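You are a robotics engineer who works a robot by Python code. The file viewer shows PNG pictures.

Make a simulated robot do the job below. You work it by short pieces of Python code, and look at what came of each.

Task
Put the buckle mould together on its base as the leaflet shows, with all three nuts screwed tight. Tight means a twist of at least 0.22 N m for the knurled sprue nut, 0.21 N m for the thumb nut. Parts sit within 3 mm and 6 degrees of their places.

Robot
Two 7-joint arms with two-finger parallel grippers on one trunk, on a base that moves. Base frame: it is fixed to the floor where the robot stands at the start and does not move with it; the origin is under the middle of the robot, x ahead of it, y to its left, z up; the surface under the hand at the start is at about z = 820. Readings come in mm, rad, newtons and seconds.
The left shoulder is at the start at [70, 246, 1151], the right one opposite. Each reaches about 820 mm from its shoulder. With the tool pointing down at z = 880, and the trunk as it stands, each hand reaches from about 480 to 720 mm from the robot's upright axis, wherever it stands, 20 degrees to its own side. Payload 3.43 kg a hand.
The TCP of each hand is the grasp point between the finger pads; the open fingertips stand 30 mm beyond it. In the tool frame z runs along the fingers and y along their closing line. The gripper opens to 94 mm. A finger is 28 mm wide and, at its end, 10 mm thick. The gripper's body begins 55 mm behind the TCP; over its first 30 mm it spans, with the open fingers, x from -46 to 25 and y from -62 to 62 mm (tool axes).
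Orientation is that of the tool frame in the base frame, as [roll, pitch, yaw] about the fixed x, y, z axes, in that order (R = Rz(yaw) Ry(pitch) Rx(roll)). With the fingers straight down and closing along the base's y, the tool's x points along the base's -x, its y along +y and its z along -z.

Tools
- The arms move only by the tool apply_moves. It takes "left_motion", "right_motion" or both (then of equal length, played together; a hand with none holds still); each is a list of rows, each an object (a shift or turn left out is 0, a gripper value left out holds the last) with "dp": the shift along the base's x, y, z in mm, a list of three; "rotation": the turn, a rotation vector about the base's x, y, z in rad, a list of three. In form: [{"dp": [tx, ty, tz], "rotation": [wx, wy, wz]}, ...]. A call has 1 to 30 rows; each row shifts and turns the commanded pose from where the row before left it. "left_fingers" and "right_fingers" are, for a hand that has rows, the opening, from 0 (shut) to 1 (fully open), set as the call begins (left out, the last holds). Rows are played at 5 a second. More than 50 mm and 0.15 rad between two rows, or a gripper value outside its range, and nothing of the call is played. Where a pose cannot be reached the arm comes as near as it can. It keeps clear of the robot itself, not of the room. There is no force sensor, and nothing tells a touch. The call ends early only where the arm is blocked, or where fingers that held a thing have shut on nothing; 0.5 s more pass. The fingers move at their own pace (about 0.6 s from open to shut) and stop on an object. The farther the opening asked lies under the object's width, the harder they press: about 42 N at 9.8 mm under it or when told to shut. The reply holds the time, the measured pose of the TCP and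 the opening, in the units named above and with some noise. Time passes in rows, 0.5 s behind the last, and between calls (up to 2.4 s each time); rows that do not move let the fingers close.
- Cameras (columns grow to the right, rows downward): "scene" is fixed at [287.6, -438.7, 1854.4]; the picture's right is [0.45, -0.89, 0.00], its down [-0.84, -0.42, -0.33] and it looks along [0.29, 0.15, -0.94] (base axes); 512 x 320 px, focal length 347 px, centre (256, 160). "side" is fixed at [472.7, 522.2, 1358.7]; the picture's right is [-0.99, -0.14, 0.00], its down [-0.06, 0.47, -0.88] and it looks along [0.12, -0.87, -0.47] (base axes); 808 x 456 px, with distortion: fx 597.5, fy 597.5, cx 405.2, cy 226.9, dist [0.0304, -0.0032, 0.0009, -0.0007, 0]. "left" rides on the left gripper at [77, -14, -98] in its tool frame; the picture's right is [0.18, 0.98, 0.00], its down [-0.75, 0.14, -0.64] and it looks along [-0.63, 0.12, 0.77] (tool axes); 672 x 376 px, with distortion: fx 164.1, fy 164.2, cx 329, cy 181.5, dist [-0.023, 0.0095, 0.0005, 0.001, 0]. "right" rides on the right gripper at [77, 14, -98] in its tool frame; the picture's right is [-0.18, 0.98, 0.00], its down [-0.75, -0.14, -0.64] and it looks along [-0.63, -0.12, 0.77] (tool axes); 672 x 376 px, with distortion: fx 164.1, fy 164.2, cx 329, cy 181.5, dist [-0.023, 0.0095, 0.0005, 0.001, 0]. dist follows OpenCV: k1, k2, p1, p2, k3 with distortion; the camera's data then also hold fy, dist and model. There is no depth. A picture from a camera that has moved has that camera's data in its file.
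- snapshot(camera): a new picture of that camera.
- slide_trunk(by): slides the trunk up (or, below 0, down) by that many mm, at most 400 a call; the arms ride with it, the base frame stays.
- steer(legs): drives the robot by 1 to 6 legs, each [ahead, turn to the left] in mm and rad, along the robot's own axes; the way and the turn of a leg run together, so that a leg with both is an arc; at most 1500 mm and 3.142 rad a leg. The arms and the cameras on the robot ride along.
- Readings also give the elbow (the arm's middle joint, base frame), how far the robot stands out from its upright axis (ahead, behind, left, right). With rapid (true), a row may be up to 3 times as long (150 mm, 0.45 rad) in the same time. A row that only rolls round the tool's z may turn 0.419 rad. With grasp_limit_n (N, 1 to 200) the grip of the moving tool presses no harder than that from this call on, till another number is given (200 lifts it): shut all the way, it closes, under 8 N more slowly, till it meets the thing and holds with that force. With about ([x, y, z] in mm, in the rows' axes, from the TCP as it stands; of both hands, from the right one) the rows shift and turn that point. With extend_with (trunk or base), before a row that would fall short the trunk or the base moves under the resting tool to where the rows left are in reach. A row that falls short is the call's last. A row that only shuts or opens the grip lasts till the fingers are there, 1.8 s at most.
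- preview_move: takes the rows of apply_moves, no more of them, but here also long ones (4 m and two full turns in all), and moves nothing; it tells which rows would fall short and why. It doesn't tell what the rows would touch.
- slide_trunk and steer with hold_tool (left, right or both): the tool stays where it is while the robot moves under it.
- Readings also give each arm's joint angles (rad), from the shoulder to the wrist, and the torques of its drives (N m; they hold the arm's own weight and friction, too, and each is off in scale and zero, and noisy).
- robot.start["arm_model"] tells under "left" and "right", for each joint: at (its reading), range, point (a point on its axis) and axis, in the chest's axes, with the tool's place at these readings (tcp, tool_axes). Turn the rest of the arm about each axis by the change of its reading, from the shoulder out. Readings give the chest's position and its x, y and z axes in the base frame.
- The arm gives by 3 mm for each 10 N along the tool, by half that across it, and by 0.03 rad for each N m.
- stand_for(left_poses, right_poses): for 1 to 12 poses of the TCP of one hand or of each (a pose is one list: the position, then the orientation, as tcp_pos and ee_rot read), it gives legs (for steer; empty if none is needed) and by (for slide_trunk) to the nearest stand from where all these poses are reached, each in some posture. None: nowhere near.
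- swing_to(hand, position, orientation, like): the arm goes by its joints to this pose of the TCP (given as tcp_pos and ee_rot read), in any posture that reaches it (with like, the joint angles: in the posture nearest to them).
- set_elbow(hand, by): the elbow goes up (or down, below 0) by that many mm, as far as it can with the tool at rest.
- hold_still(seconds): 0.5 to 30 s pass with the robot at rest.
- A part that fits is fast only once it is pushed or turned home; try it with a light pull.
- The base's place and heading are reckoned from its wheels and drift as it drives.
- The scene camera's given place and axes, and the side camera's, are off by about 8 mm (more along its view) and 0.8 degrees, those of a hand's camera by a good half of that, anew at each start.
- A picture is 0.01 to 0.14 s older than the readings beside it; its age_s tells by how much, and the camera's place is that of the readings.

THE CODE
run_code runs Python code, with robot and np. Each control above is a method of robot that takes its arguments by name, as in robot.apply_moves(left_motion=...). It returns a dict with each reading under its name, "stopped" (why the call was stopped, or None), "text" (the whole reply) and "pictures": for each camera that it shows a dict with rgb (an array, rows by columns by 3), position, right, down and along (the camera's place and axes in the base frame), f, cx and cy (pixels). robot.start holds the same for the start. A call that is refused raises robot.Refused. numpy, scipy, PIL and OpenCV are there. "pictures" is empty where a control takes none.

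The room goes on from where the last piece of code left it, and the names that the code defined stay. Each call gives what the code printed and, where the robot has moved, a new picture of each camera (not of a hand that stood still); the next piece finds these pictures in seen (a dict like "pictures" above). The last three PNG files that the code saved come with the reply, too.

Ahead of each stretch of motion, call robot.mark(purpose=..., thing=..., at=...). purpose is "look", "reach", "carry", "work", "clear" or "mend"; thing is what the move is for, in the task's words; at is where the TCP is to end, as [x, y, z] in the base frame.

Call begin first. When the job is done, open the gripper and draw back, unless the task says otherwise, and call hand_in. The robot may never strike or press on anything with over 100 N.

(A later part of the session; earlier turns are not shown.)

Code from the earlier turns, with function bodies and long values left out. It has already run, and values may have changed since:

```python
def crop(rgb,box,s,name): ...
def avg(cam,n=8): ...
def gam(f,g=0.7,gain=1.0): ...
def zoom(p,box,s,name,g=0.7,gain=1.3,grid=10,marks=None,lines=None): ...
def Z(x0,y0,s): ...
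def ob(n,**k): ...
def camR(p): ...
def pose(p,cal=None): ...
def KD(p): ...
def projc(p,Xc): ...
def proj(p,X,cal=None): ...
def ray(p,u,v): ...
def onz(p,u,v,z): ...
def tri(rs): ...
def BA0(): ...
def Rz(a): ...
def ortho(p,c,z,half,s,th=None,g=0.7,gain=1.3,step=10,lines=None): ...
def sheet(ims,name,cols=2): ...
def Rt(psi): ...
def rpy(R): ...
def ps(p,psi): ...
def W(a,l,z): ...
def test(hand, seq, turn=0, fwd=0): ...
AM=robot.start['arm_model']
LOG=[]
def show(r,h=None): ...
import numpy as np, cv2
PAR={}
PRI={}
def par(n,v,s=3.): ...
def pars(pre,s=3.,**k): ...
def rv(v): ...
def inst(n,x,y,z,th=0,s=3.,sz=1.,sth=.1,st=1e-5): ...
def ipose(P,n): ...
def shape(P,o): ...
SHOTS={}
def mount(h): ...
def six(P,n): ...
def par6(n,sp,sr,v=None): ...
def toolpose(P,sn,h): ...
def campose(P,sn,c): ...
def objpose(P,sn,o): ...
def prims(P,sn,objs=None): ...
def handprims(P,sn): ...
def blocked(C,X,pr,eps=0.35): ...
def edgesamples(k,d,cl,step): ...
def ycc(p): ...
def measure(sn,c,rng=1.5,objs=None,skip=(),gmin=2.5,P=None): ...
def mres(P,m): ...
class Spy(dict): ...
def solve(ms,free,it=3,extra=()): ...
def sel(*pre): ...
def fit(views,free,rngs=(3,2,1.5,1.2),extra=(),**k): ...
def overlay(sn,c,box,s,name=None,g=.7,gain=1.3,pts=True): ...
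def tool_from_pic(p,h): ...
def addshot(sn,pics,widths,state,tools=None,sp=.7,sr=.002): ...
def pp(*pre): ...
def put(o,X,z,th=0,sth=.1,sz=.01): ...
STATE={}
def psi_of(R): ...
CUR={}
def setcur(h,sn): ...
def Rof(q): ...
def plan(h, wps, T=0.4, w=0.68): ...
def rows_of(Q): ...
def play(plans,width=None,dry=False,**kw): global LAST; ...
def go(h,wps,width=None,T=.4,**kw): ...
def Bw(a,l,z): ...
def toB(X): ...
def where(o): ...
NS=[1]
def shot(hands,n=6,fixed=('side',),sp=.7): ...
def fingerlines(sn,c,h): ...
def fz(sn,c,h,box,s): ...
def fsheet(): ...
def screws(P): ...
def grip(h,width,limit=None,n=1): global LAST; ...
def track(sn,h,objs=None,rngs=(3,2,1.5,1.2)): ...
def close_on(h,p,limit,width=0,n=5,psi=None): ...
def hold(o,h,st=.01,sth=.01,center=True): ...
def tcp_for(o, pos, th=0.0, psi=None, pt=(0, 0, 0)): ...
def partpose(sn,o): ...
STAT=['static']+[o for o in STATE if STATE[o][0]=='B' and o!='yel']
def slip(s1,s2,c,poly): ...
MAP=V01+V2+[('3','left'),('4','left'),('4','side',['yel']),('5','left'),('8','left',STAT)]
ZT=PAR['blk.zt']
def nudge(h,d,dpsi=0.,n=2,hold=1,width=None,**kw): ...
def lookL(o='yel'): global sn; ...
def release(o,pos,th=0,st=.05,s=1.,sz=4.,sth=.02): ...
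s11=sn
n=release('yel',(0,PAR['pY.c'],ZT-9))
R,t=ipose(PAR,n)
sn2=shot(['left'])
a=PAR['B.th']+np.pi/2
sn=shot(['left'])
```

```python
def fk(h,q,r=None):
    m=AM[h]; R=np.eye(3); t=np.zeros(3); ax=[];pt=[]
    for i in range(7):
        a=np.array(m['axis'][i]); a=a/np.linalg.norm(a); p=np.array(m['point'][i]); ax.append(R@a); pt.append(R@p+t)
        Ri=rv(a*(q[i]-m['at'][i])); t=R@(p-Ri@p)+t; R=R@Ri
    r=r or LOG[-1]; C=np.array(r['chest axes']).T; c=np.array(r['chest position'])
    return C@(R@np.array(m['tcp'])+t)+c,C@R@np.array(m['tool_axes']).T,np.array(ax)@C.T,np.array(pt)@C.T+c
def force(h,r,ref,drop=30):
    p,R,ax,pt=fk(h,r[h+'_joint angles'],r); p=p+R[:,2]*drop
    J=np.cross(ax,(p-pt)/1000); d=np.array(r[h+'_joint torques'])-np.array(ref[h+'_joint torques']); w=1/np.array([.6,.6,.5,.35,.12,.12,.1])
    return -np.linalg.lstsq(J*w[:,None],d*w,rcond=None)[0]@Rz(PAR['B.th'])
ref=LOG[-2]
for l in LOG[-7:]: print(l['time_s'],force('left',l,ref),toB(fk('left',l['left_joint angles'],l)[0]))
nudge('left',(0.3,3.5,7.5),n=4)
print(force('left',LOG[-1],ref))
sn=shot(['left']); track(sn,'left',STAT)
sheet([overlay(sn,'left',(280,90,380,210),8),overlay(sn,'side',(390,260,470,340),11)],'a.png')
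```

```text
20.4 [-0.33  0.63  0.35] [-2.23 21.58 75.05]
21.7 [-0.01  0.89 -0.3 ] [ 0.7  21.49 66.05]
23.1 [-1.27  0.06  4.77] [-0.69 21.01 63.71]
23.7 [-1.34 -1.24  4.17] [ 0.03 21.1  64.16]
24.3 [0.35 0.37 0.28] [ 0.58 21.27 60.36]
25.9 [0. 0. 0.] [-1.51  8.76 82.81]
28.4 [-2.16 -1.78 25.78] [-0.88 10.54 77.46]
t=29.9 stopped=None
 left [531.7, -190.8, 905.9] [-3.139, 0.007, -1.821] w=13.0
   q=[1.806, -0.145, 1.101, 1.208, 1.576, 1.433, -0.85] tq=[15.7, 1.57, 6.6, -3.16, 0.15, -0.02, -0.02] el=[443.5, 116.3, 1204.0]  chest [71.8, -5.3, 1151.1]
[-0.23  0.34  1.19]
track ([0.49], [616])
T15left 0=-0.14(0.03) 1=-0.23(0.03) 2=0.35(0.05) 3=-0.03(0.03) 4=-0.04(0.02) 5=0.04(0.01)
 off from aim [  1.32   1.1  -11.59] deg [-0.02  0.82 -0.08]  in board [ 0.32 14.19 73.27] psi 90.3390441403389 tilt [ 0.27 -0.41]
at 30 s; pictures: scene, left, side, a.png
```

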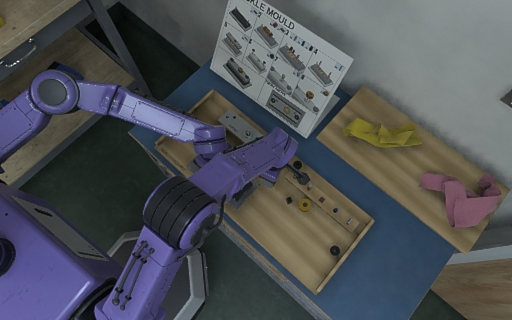

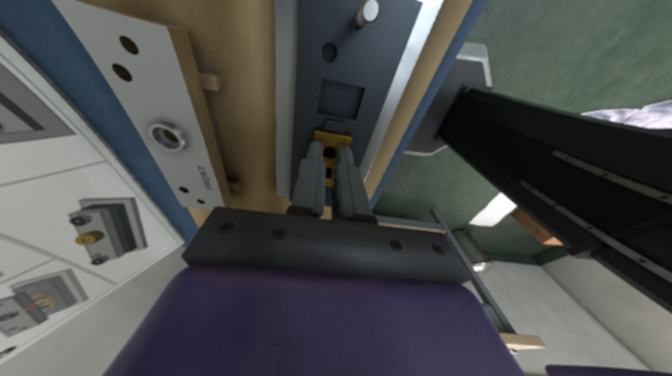

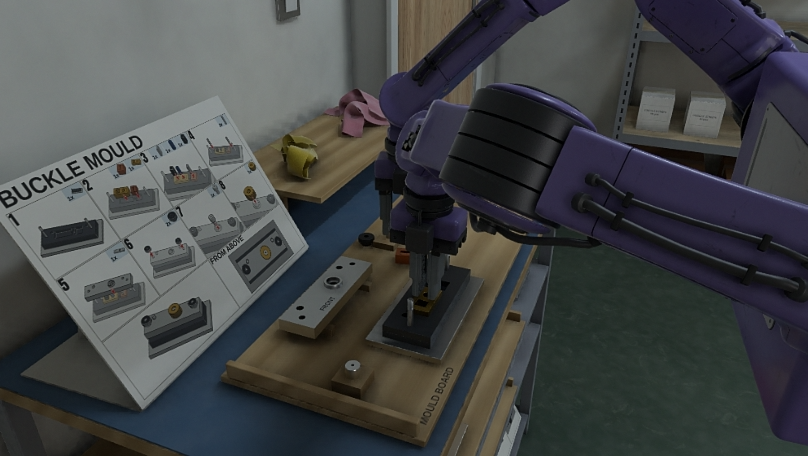

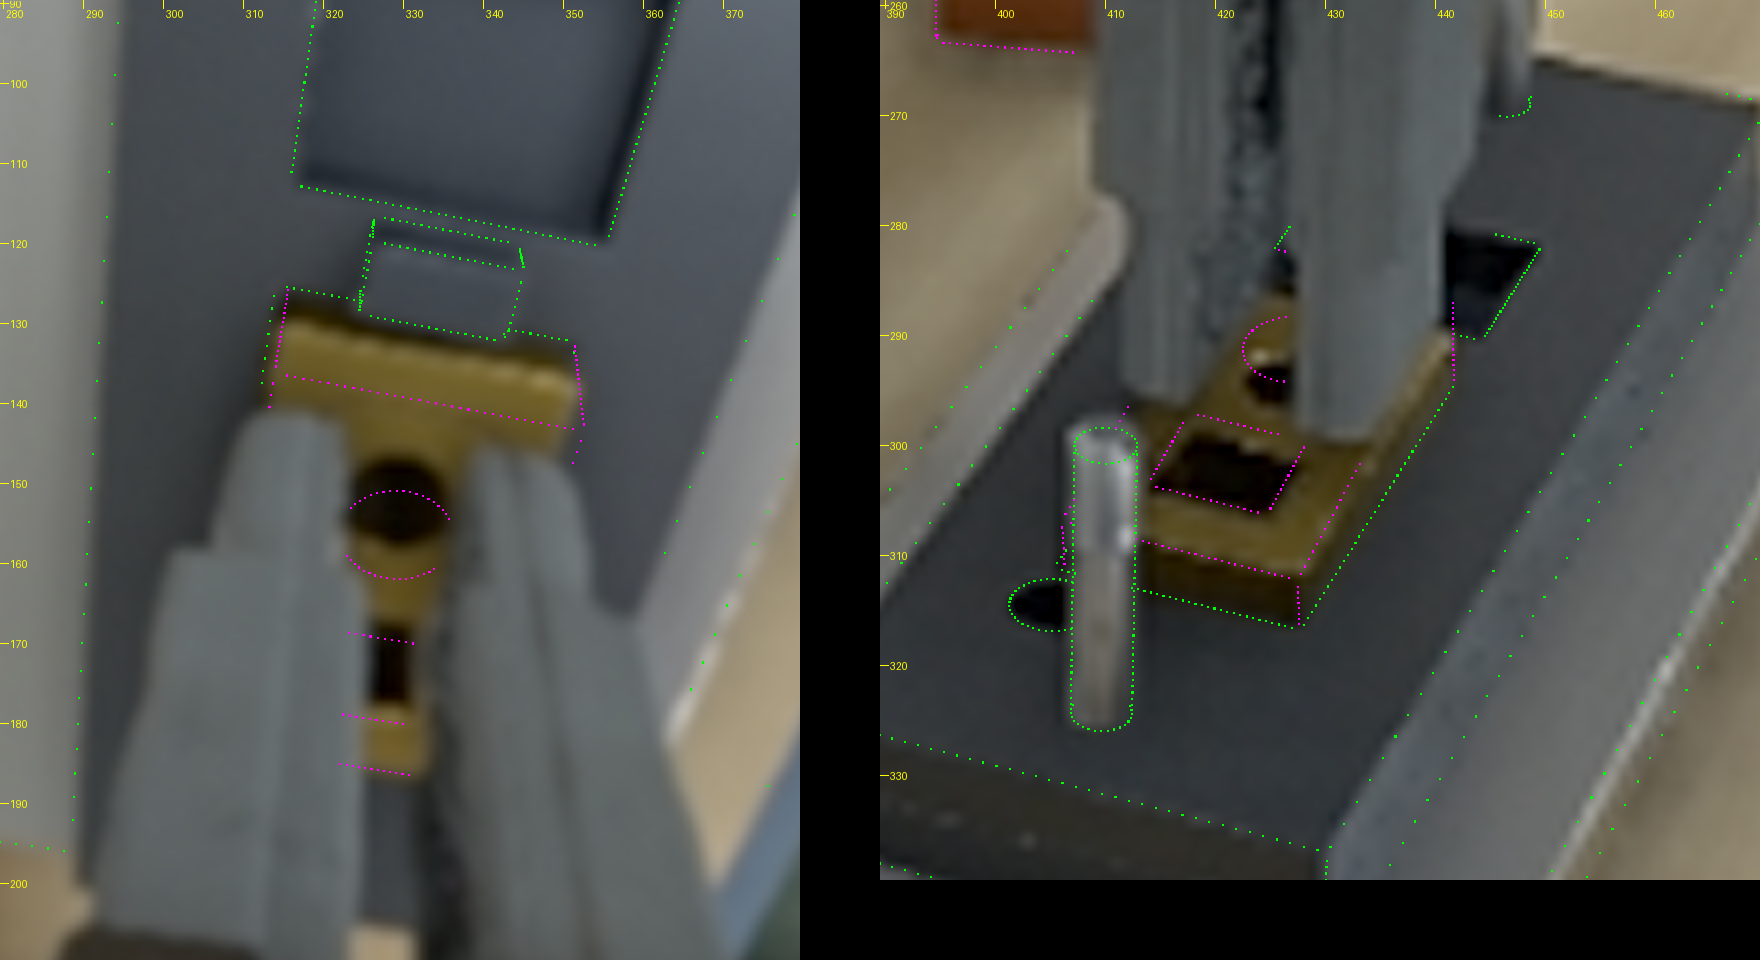

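```python
n=release('yel',(0,PAR['pY.c'],22.2),st=.02,sz=1.5)
print(fit([(sn,'left',['yel']),(sn,'side',['yel'])],sel(n),rngs=(2,1.5,1.2))); pp(n)
a=PAR['B.th']+np.pi/2
go('left',[(Bw(0,21,71),a,20),(Bw(0,21.5,62),a,16)])
print(force('left',LOG[-1],ref))
sn=shot(['left']); track(sn,'left',STAT)
print(fit([(sn,'left',['yel']),(sn,'side',['yel'])],sel(n),rngs=(2,1.5,1.2))); pp(n)
sheet([overlay(sn,'left',(280,90,380,210),8),overlay(sn,'side',(390,260,470,340),11)],'a.png')
CUR['left'][2]=Bw(0,0,62)[2]; CUR['left'][4:]=0
for pk,ps_ in [([600,130,1150],90),([560,200,1150],90),([640,100,1160],75)]:
    go('left',[(Bw(0,25,130),None,100),(pk,np.radians(ps_),200)],dry=True)
```

```text
([0.95, 1.73], [47, 60])
yel_r15 x=0.00(1.00) y=21.87(1.00) z=22.20(1.50) th=0.00(1.15) rx=0.00(1.15) ry=0.00(1.15)
t=31.3 stopped=None
 left [533.1, -185.0, 903.4] [3.14, 0.0, -1.831] w=13.0
   q=[1.81, -0.131, 1.082, 1.222, 1.6, 1.405, -0.859] tq=[9.22, 0.56, 2.88, -1.22, 0.17, -0.12, 0.04] el=[444.9, 115.9, 1203.3]  chest [69.1, -5.2, 1151.8]
[-0.48  0.92 15.97]
track ([0.47], [580])
T16left 0=-0.01(0.03) 1=-0.71(0.03) 2=0.13(0.05) 3=0.05(0.03) 4=-0.12(0.02) 5=-0.01(0.01)
 off from aim [-0.19 -1.09  7.12] deg [-0.15 -0.02 -0.04]  in board [ 0.09 20.4  69.12] psi 89.84796602293959 tilt [-0.02 -0.04]
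([0.63, 0.75], [74, 51])
yel_r15 x=-0.90(0.17) y=22.59(0.11) z=21.65(0.08) th=0.46(0.16) rx=0.84(0.20) ry=0.71(0.47)
15 rows; every row is in reach
17 rows; every row is in reach
15 rows; every row is in reach
at 31 s; pictures: scene, left, side, a.png
```

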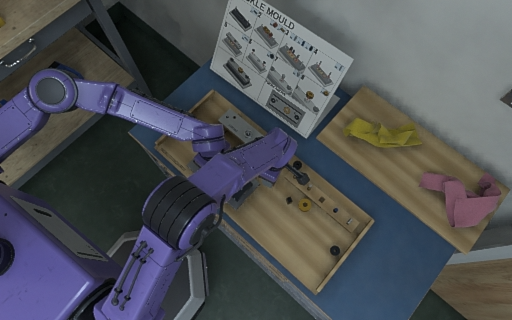

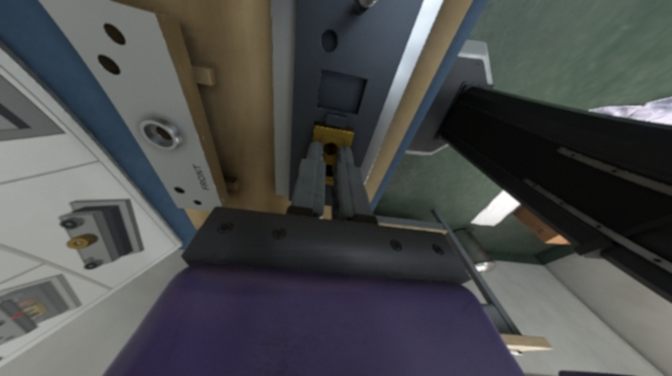

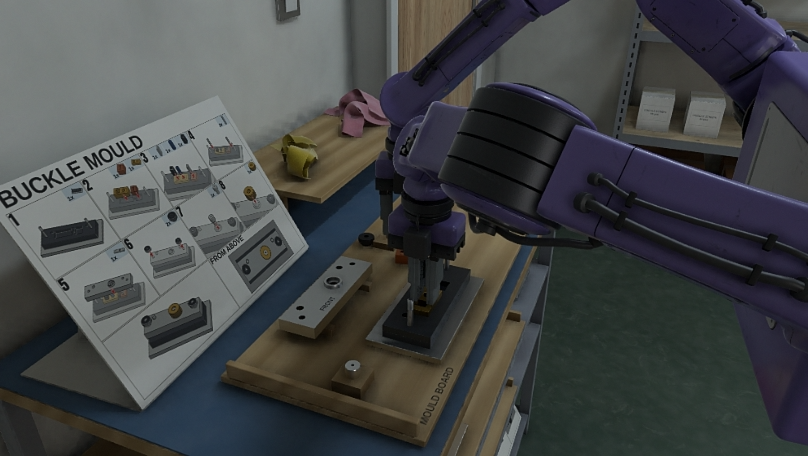

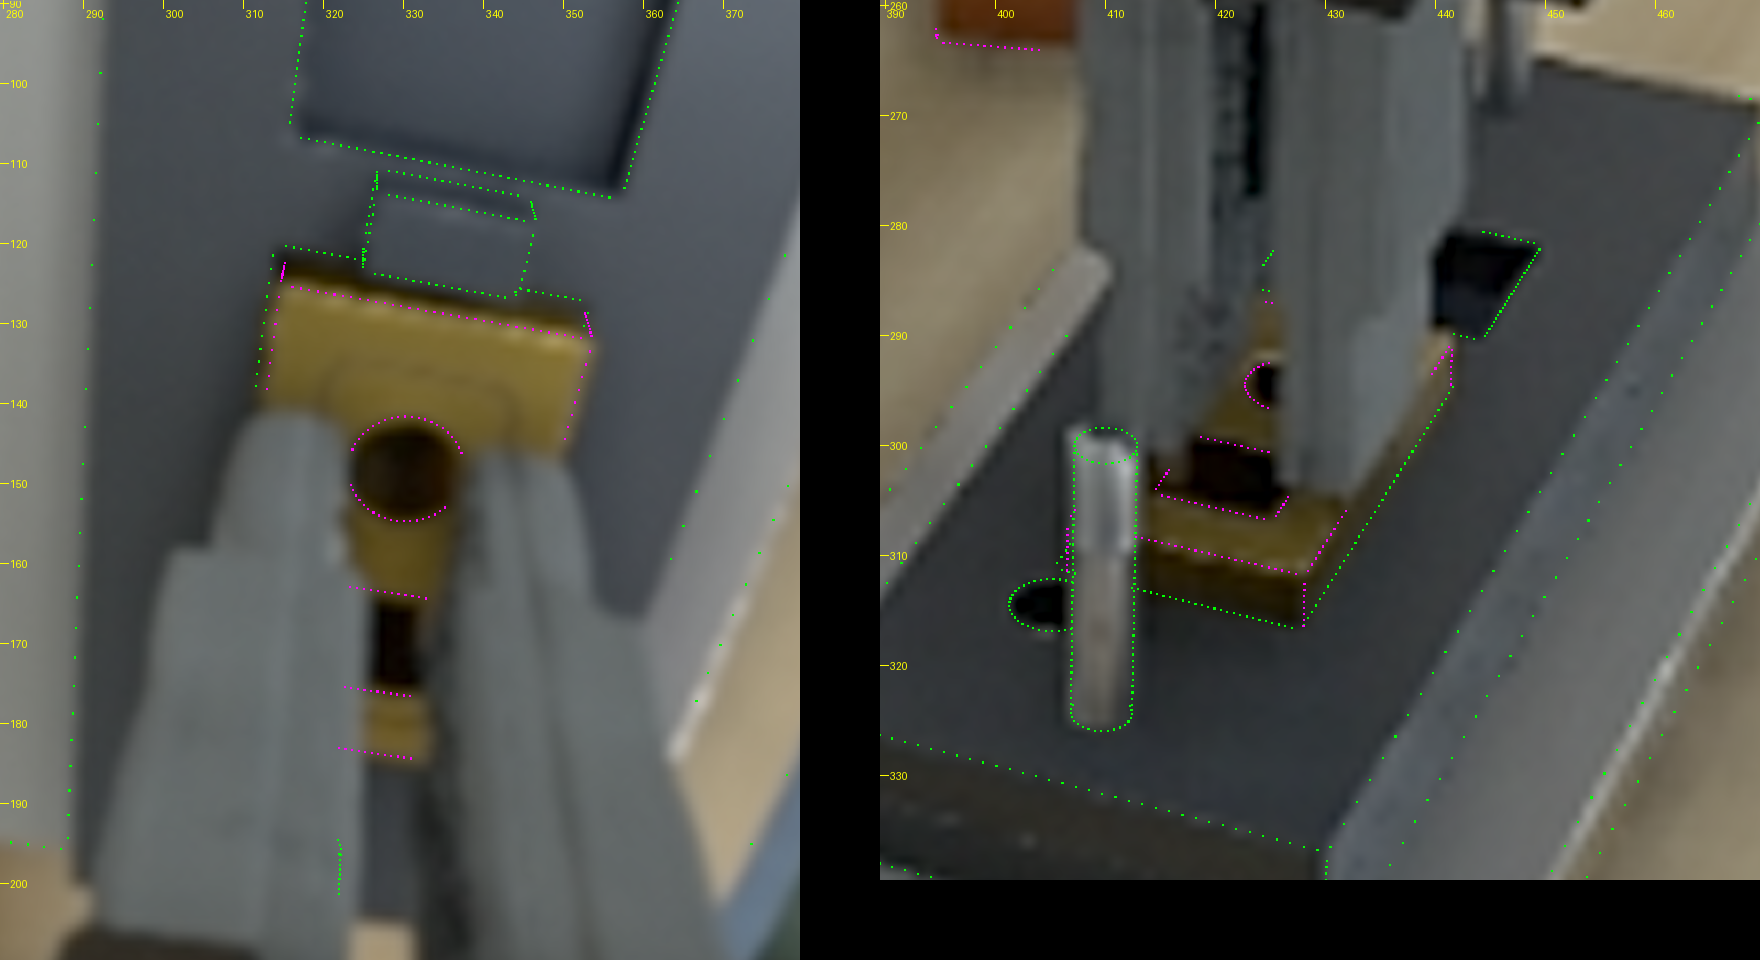

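```python
robot.mark(purpose='clear',thing='yellow insert',at=[600,130,1150])
go('left',[(Bw(0,25,135),None,110),([600,130,1150],np.radians(90),200)])
print(fit([('2','right')],sel('T2right'),rngs=(1.2,1.2))); setcur('right','2')
b,th=where('red'); g=Bw(b[0],b[1],35.0); a=PAR['B.th']+th+np.pi/2
robot.mark(purpose='reach',thing='red insert',at=list(g))
go('right',[(g+[0,0,22],a,70),(g,a,45)],width=48,grasp_limit_n=200)
def stat(): return ['static']+[o for o in STATE if STATE[o][0]=='B']
sn=shot(['right'],fixed=('side','scene')); track(sn,'right'); print(where('red'))
n=release('yel',(0,22.3,21.9),st=1e-5,sz=.3)
SHOTS[sn]['state']=dict(STATE); SHOTS['15']['state']=dict(STATE);SHOTS['16']['state']=dict(STATE)
print(fit([(sn,'side',['yel']),('15','left',['yel']),('16','left',['yel'])],sel(n),rngs=(2,1.5,1.2))); pp(n)
sheet([overlay(sn,'right',(270,90,390,210),7),overlay(sn,'side',(370,215,470,340),8)],'a.png')
fz(sn,'side','right',(375,225,440,275),16).save('b.png')
```

```text
t=34.8 stopped=None
 left [600.7, 131.6, 1146.7] [3.138, -0.007, -1.571] w=13.0
   q=[2.471, 0.728, 0.923, 1.653, 1.595, 1.897, -1.311] tq=[13.44, -3.29, 7.15, -3.74, 0.11, -0.05, 0.05] el=[365.3, 375.9, 1321.3]  chest [71.0, -5.9, 1149.9]
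([0.59], [588])
t=36.5 stopped=None
 right [581.9, -346.3, 870.3] [3.141, 0.004, -1.569] w=48.2
   q=[2.196, -0.033, -0.052, 1.499, 0.316, -0.815, -1.607] tq=[18.61, -0.01, -0.09, -3.84, -0.01, 0.07, 0.09] el=[351.6, -294.5, 1294.9]  chest [71.0, -5.9, 1149.9]
track ([0.77], [517])
T17right 0=1.24(0.02) 1=0.91(0.02) 2=0.95(0.03) 3=0.03(0.04) 4=0.19(0.02) 5=-0.00(0.01)
 off from aim [0.17 0.87 0.61] deg [0.01 0.24 0.18]  in board [  88.97 -123.36   35.61] psi 104.93439445456553 tilt [0.24 0.18]
(array([  89.03, -124.25,    0.  ]), np.float64(0.26046427566896585))
([0.52, 0.76, 0.9], [114, 64, 74])
yel_r17 x=-0.35(0.04) y=22.15(0.03) z=21.86(0.05) th=-0.27(0.11)
at 36 s; pictures: scene, right, left, side, a.png, b.png
```

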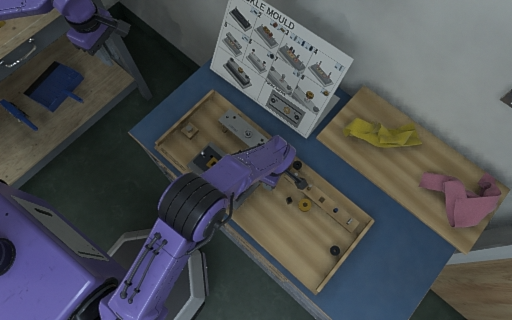

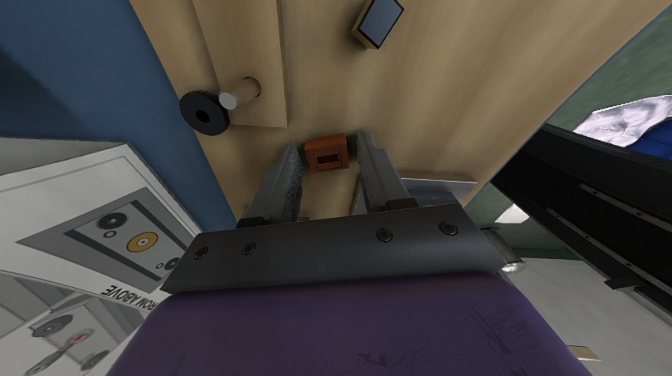

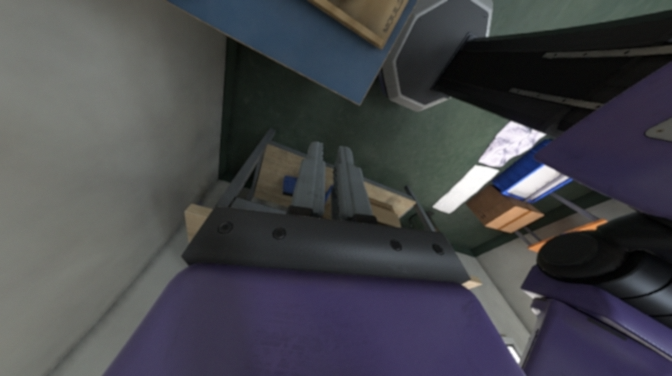

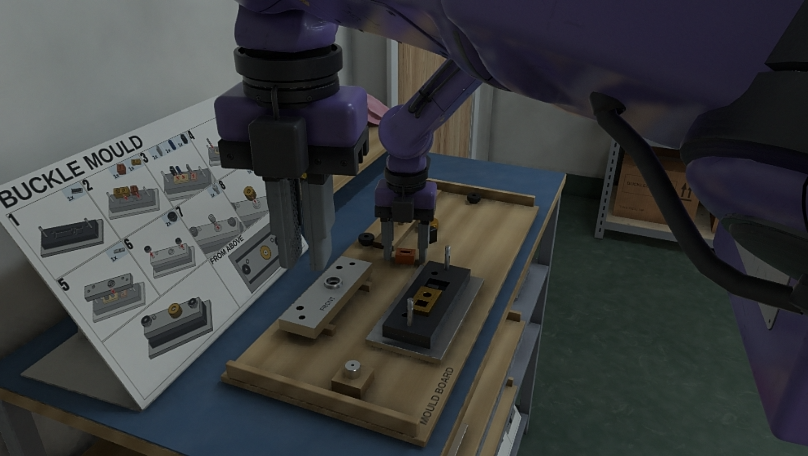

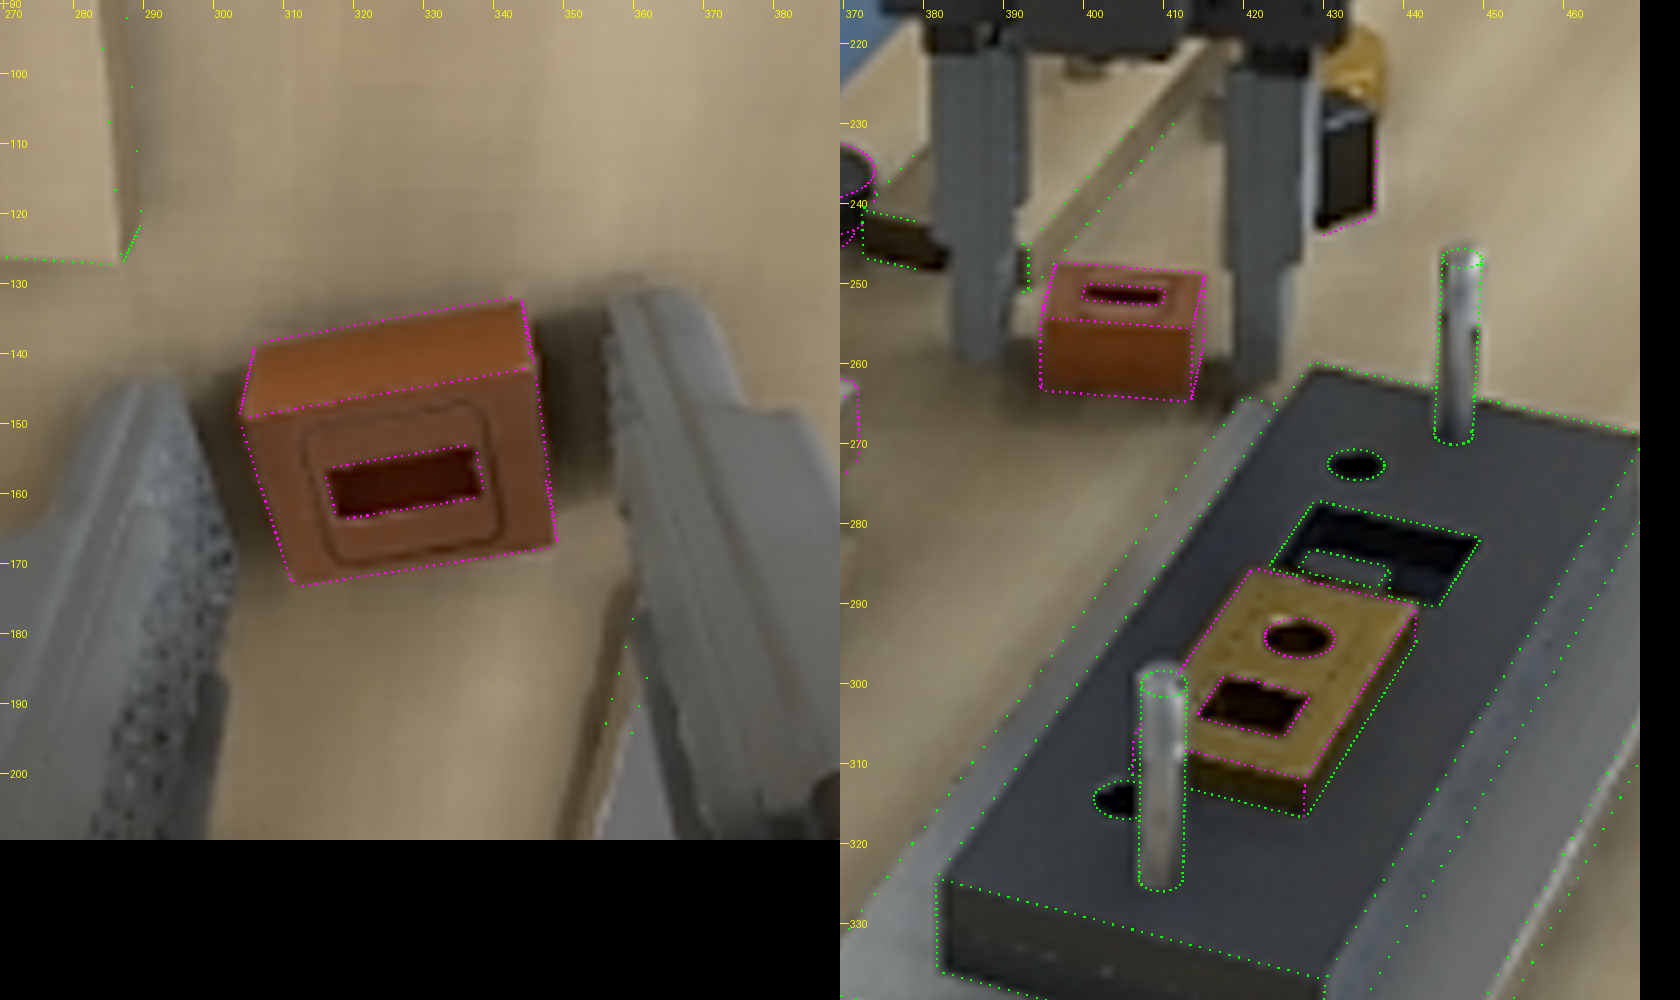

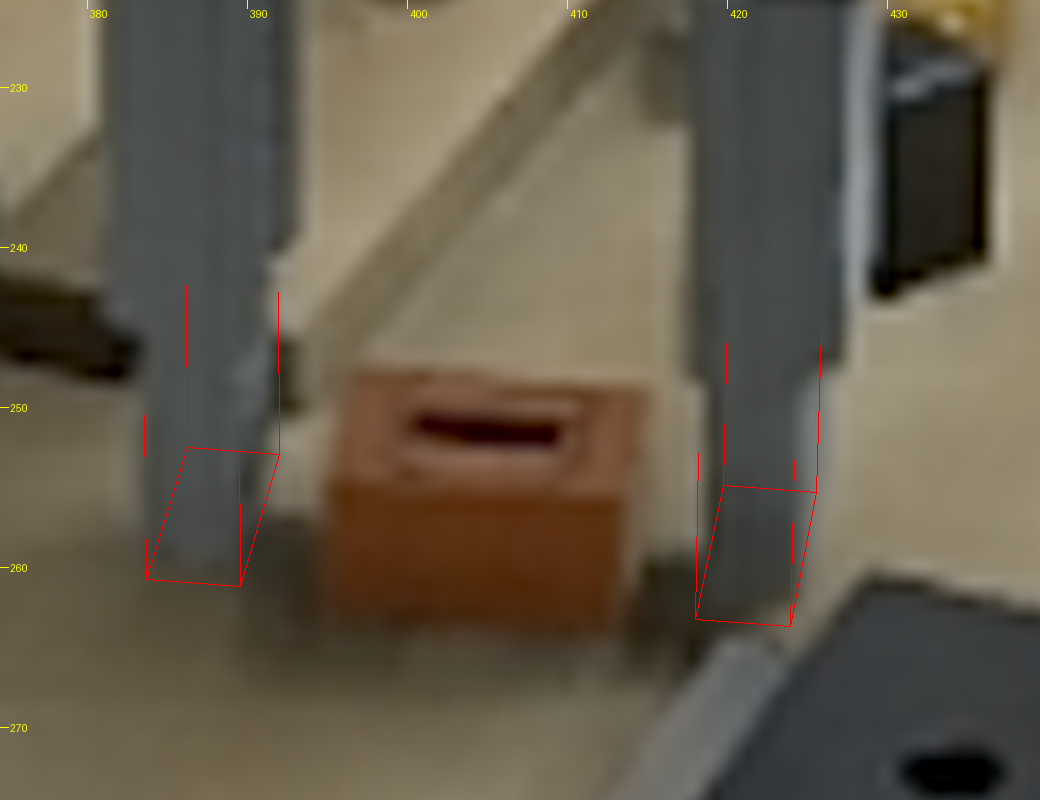

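```python
MAP+=[('17','right')]
def freeall(): return [k for k in PAR if '_h' not in k and '_r' not in k]
print(fit(MAP,freeall(),rngs=(1.5,1.2),extra=[screws])[0]); pp('B','Cright','red','red_0','black','black_0','dow','nut'); setcur('right','17'); print(toB(CUR['right'][:3]))
s0=sn
grip('right',0,200)
n=hold('red','right',st=.006,sth=.006)
p,a=tcp_for('red',(0,PAR['pR.c'],ZT+9))
robot.mark(purpose='carry',thing='red insert into its pocket in the mould base',at=list(tcp_for('red',(0,PAR['pR.c'],ZT-5))[0]))
c=CUR['right'].copy()
go('right',[(c[:3]+[0,0,35],None,70),(Bw(70,-85,90),c[3]-.1,90),(Bw(30,-36,92),a,90),(p+[0,0,13],a,60),(p,a,30)])
def look(o,h='right',side=True,bx=(280,90,380,210),pic=True):
    global sn
    n=STATE[o][1]; sn=shot([h]); c=CUR[h].copy()
    fit([(sn,h,stat())],sel('T'+sn+h),rngs=(3,2))
    print(fit([(sn,h)]+([(sn,'side',[o])] if side else []),sel(n,'T'+sn+h),rngs=(2,1.5,1.2,1.2))); pp(n); b=partpose(sn,o); setcur(h,sn); print(' tcp',toB(CUR[h][:3]),'off aim',(CUR[h]-c)[:3]@Rz(PAR['B.th']),np.degrees((CUR[h]-c)[3:]))
    if pic: sheet([overlay(sn,h,bx,8),overlay(sn,'side',(Bw(*b)+[0,0,15],(36,40)),12)],'a.png')
    return b
look('red'); ref=LOG[-1]
```

```text
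[0.47, 0.47, 0.58, 0.6, 0.49, 0.57, 0.49, 0.58, 0.55, 0.46, 0.74, 0.58, 0.41, 0.63, 0.17]
B x=527.02(0.25) y=-205.10(0.36) z=833.80(0.30) th=-14.81(0.07)
Cright 0=0.09(0.21) 1=1.67(0.41) 2=8.63(0.43) 3=-0.27(0.05) 4=0.22(0.06) 5=0.12(0.06)
red a=15.95(0.03) l=11.66(0.03) h=17.95(0.07) sc=-0.36(0.05) sa=8.51(0.07) sl=3.51(0.04)
red_0 x=89.09(0.09) y=-124.28(0.12) z=0.00(0.01) th=14.65(0.12)
black a=8.06(0.02) l=6.81(0.02) h=26.80(0.14)
black_0 x=71.94(0.09) y=-204.51(0.19) z=0.00(0.01) th=61.73(0.14)
dow r=4.93(0.02) h=42.42(0.13)
nut r=14.08(0.02) r0=9.30(0.16) h0=6.40(0.15) h=15.79(0.08) ri=4.43(0.03)
[  88.93 -123.51   35.43]
t=37.4 stopped=None
 right [581.4, -346.5, 870.0] [-3.14, -0.002, -1.569] w=32.0
   q=[2.197, -0.035, -0.054, 1.504, 0.312, -0.808, -1.607] tq=[18.44, 0.45, -0.17, -3.8, 0.04, -0.08, 0.15] el=[351.6, -294.5, 1294.9]  chest [71.0, -5.8, 1149.9]
held [ -0.93  -0.04 -35.43] -90.25384605360375
t=40.9 stopped=None
 right [520.0, -234.4, 909.9] [-3.134, -0.003, -1.828] w=32.0
   q=[2.492, -0.216, 0.133, 1.861, 0.328, -0.703, -1.178] tq=[15.34, 4.15, -0.53, -3.75, -0.06, 0.07, 0.05] el=[300.8, -227.5, 1357.3]  chest [71.2, -5.9, 1150.2]
([0.66, 0.86], [837, 48])
red_h17 x=-0.61(0.08) y=-0.07(0.11) z=-35.06(0.07) th=-90.15(0.20) rx=0.18(0.26) ry=-1.63(0.20)
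  red in board [  0.31 -31.38  42.55] yaw -0.21 axis leans (deg, a l) [-0.38 -1.28]
 tcp [ -0.1  -30.55  77.6 ] off aim [-0.1  -0.24  0.99] [-0.06 -0.48 -0.45]
at 41 s; pictures: scene, right, side, a.png
```

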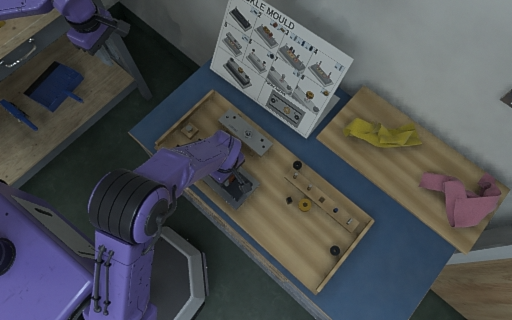

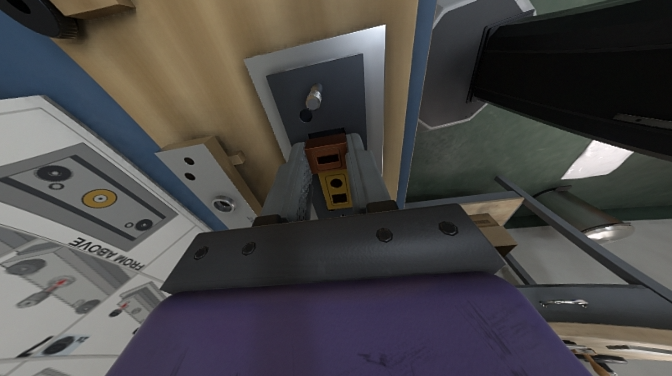

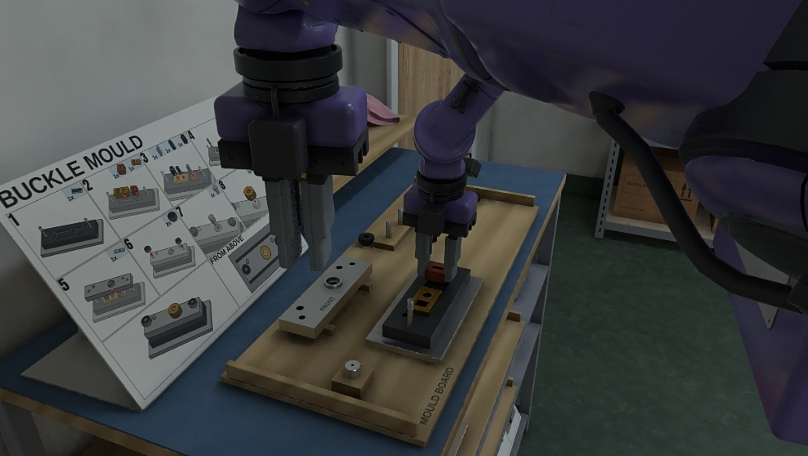

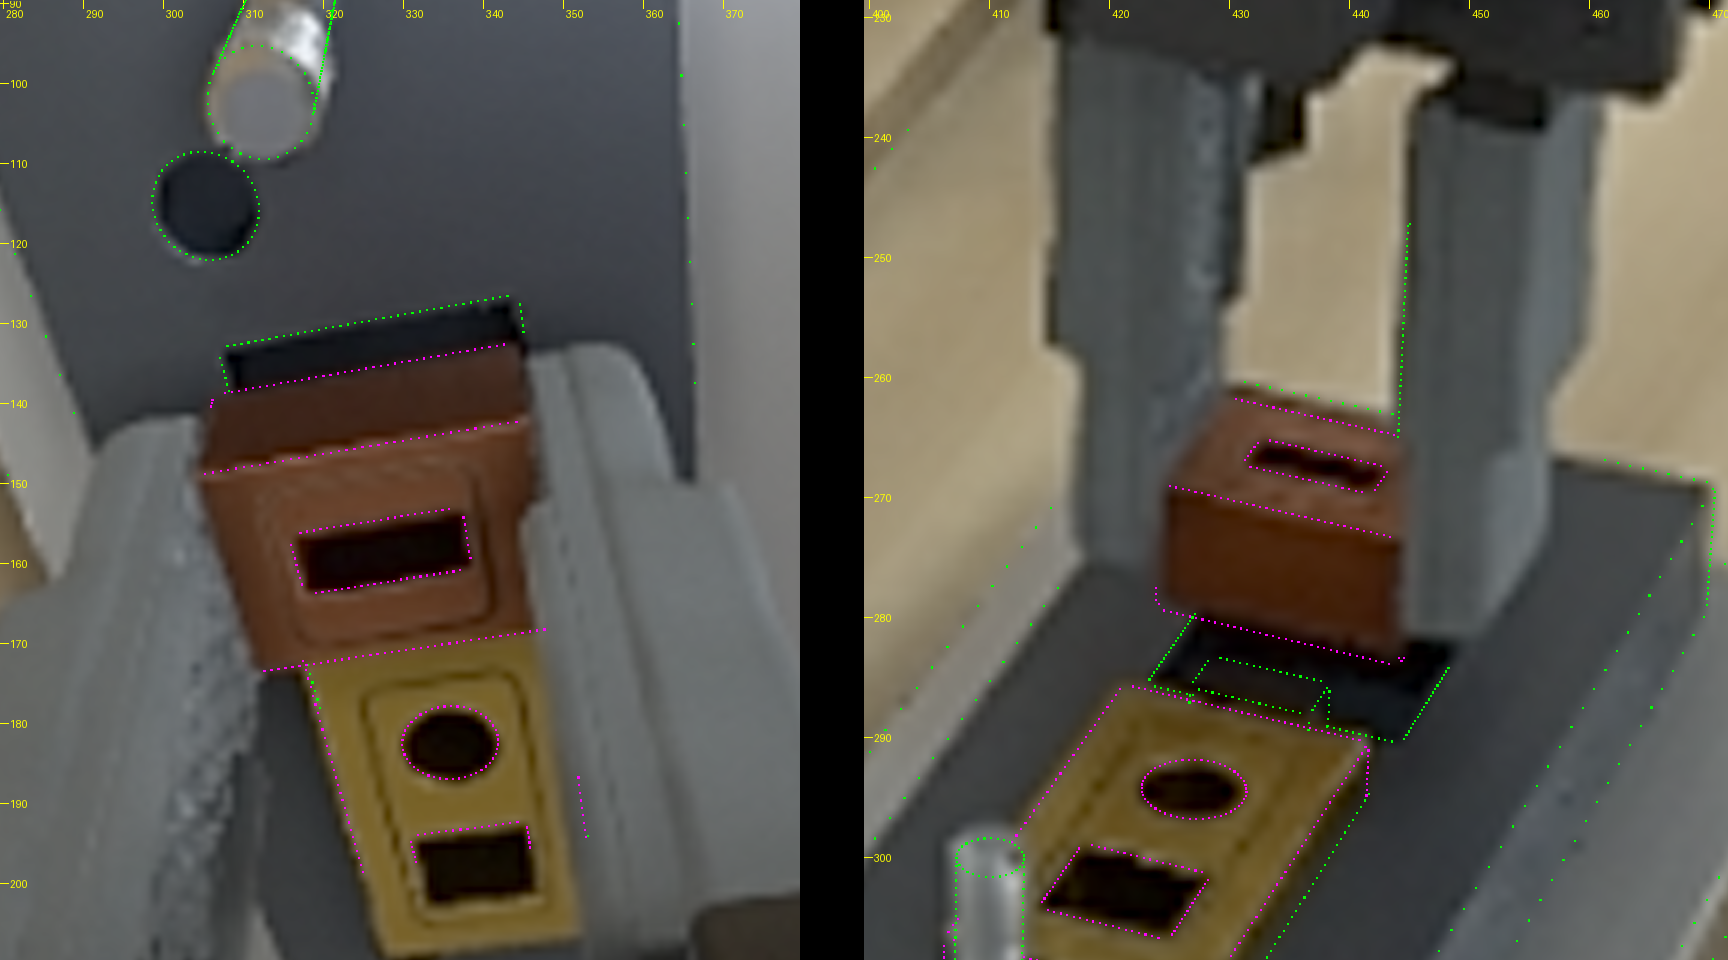

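```python
MAP+=[(sn,'right',stat())]
print(fit(MAP,freeall()+sel(STATE['yel'][1]),rngs=(1.5,1.2),extra=[screws])[0]); pp('B','Cright','pR','pY','d','s','blk','yel',STATE['yel'][1])
PRI[n+'.ry']=(0,.003)
print(fit([(sn,'right',['red']),(sn,'side',['red'])],sel(n),rngs=(1.2,1.2))); pp(n); partpose(sn,'red'); setcur('right',sn)
p,a=tcp_for('red',(0,PAR['pR.c'],ZT-4.5),psi=CUR['right'][3])
def delta(o,pos): return Bw(*pos)-objpose(PAR,sn,o)[1]
d=delta('red',(0,PAR['pR.c'],ZT-4.5)); c=CUR['right'][:3].copy(); print(d)
go('right',[(c+d*[1,1,.3],None,25),(c+d,None,18)])
look('red'); print(force('right',LOG[-1],ref))
```

```text
[0.46, 0.46, 0.58, 0.59, 0.49, 0.58, 0.5, 0.57, 0.54, 0.45, 0.74, 0.58, 0.43, 0.59, 0.5, 0.24]
B x=527.10(0.24) y=-205.28(0.36) z=833.79(0.30) th=-14.80(0.07)
Cright 0=0.16(0.21) 1=1.96(0.40) 2=8.62(0.42) 3=-0.28(0.05) 4=0.23(0.06) 5=0.09(0.06)
pR c=-31.16(0.05) a=16.75(0.04) l=12.72(0.03)
pY c=22.02(0.04) a=16.77(0.03) l=29.81(0.04)
d a=13.89(0.04) l=58.90(0.07) a2=13.81(0.04) l2=59.02(0.06) r=5.47(0.02)
s l=77.00(0.07) r=3.74(0.03) h=39.68(0.23)
blk a=35.00(0.04) l=91.89(0.08) zt=32.34(0.06)
yel a=15.96(0.02) l=28.82(0.04) h=17.98(0.05) sc=11.88(0.04) sa=8.14(0.03) sl=7.18(0.03) rc=-11.03(0.04) r=6.32(0.02)
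yel_r17 x=-0.15(0.08) y=22.71(0.25) z=22.07(0.26) th=0.06(0.25)
([1.32, 0.9], [97, 48])
red_h17 x=-0.55(0.06) y=-0.05(0.11) z=-35.12(0.06) th=-89.93(0.22) rx=0.08(0.26) ry=-0.49(0.15)
  red in board [  0.41 -31.63  42.65] yaw 0.06 axis leans (deg, a l) [-0.33 -0.22]
[ -0.28   0.57 -14.96]
t=42.2 stopped=None
 right [519.2, -233.5, 898.4] [-3.134, -0.009, -1.828] w=32.0
   q=[2.457, -0.223, 0.129, 1.85, 0.319, -0.677, -1.182] tq=[10.83, 3.25, -0.17, -2.23, 0.14, 0.09, 0.16] el=[309.3, -225.3, 1349.1]  chest [71.3, -4.6, 1150.6]
([0.55, 0.86], [752, 37])
red_h17 x=-0.76(0.07) y=-0.12(0.11) z=-34.91(0.07) th=-90.15(0.22) rx=-0.19(0.26) ry=-0.32(0.15)
  red in board [ -0.16 -31.46  30.9 ] yaw -0.13 axis leans (deg, a l) [-0.66  0.13]
 tcp [ -0.56 -30.43  65.8 ] off aim [-0.26  0.01  2.99] [ 0.04 -0.19 -0.01]
[-0.18 -0.95  9.99]
at 42 s; pictures: scene, right, side, a.png
```

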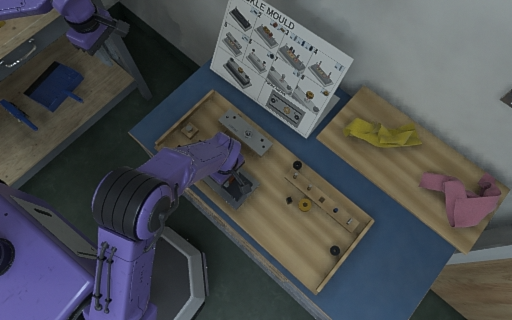

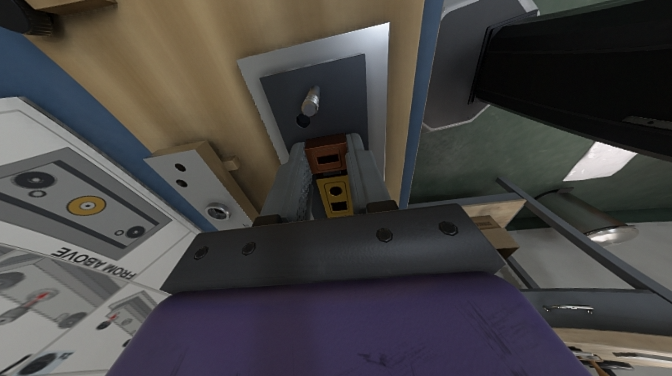

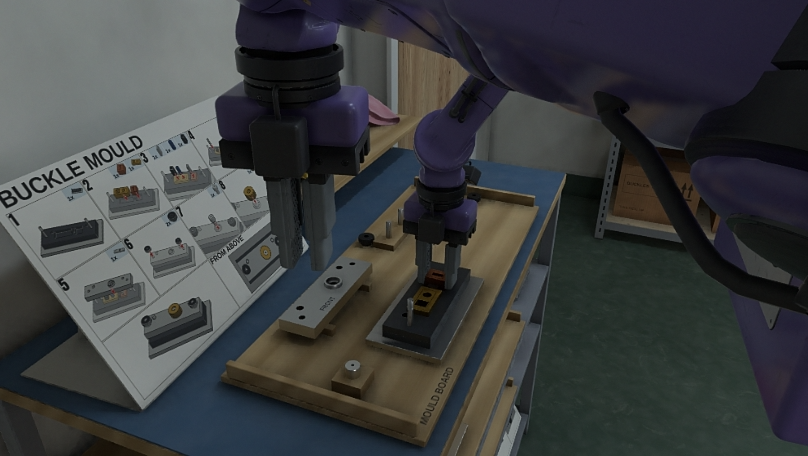

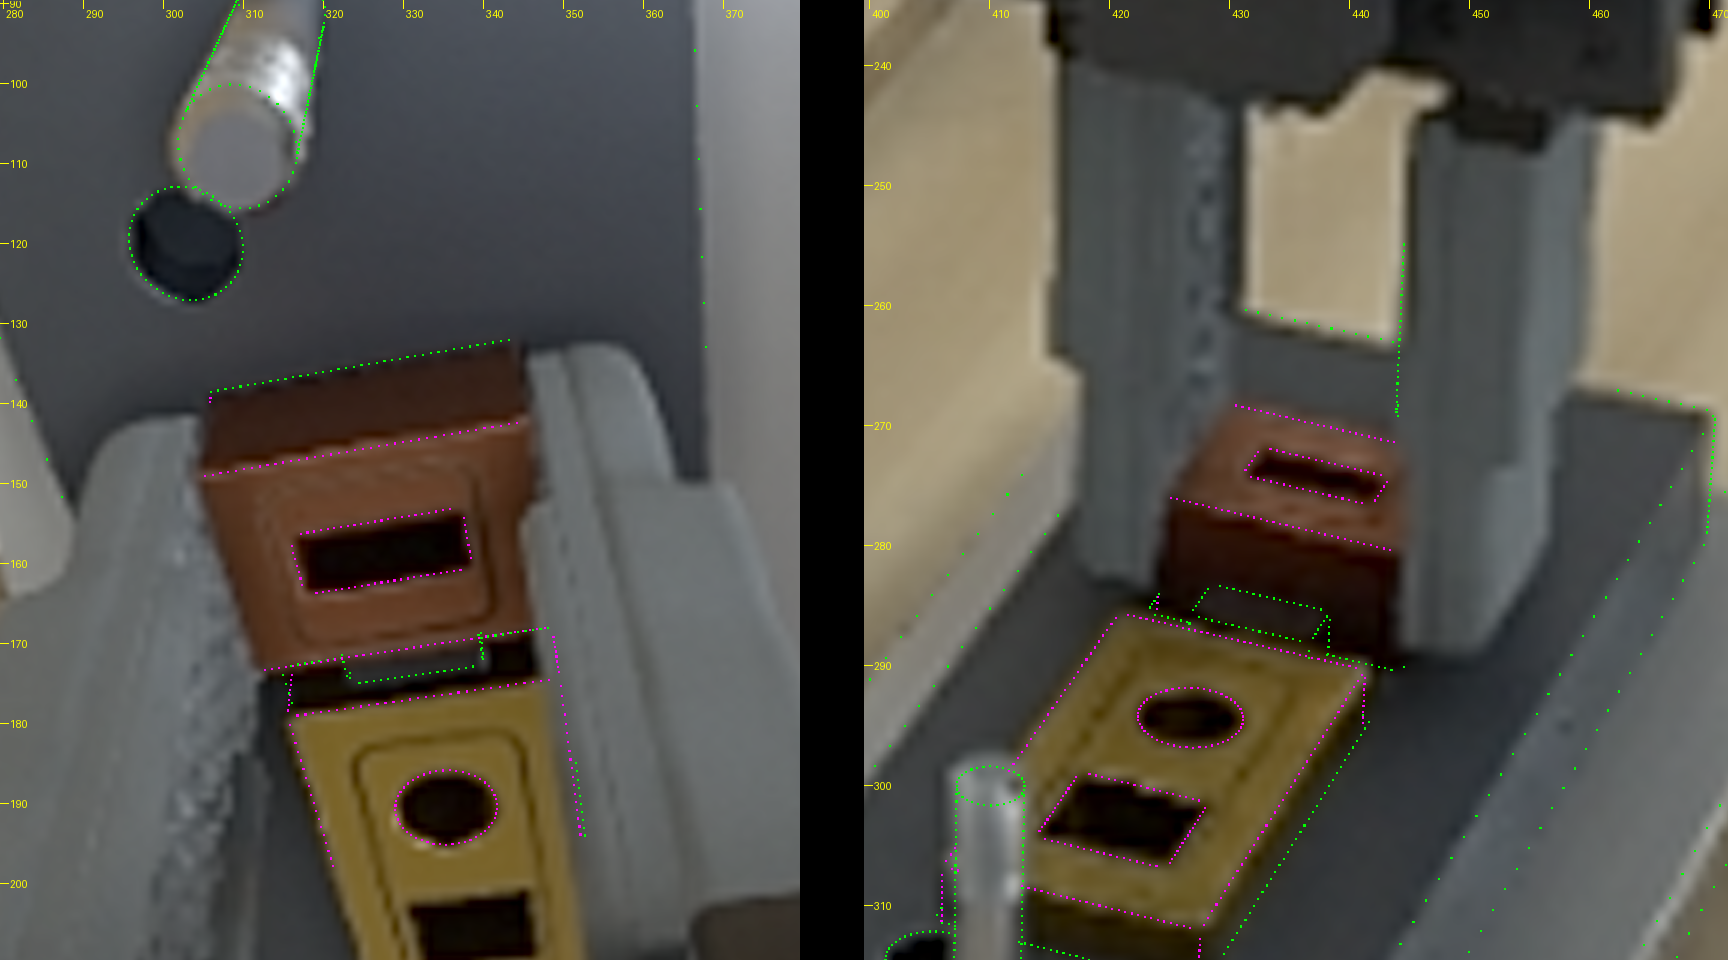

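```python
print(fit([('17','side',['yel']),('18','side',['yel']),('18','right',['yel']),(sn,'right',['yel']),('15','left',['yel']),('16','left',['yel'])],sel(STATE['yel'][1]),rngs=(2,1.5,1.2))); pp(STATE['yel'][1])
nudge('right',(0.4,1.5,1.2),n=3,hold=1)
look('red'); print(force('right',LOG[-1],ref))
```

```text
([0.43, 0.44, 0.95, 0.66, 1.04, 1.55], [114, 115, 61, 67, 63, 77])
yel_r17 x=-0.35(0.03) y=22.89(0.03) z=22.18(0.03) th=-0.10(0.08)
t=43.0 stopped=None
 right [519.4, -233.5, 898.3] [-3.136, -0.008, -1.828] w=32.0
   q=[2.457, -0.225, 0.129, 1.847, 0.319, -0.684, -1.18] tq=[12.39, 3.4, 0.18, -2.95, 0.26, 0.38, 0.1] el=[308.2, -226.3, 1348.7]  chest [71.4, -4.8, 1150.3]
([0.57, 0.78], [744, 37])
red_h17 x=-0.71(0.07) y=-0.14(0.11) z=-34.93(0.07) th=-90.00(0.22) rx=-0.27(0.26) ry=-0.29(0.15)
  red in board [ -0.15 -31.38  30.86] yaw 0.05 axis leans (deg, a l) [-0.54  0.32]
 tcp [ -0.45 -30.3   65.78] off aim [-0.29 -1.37 -1.22] [ 0.02 -0.11  0.24]
[-0.96 -2.1   7.84]
at 43 s; pictures: scene, side, a.png
```

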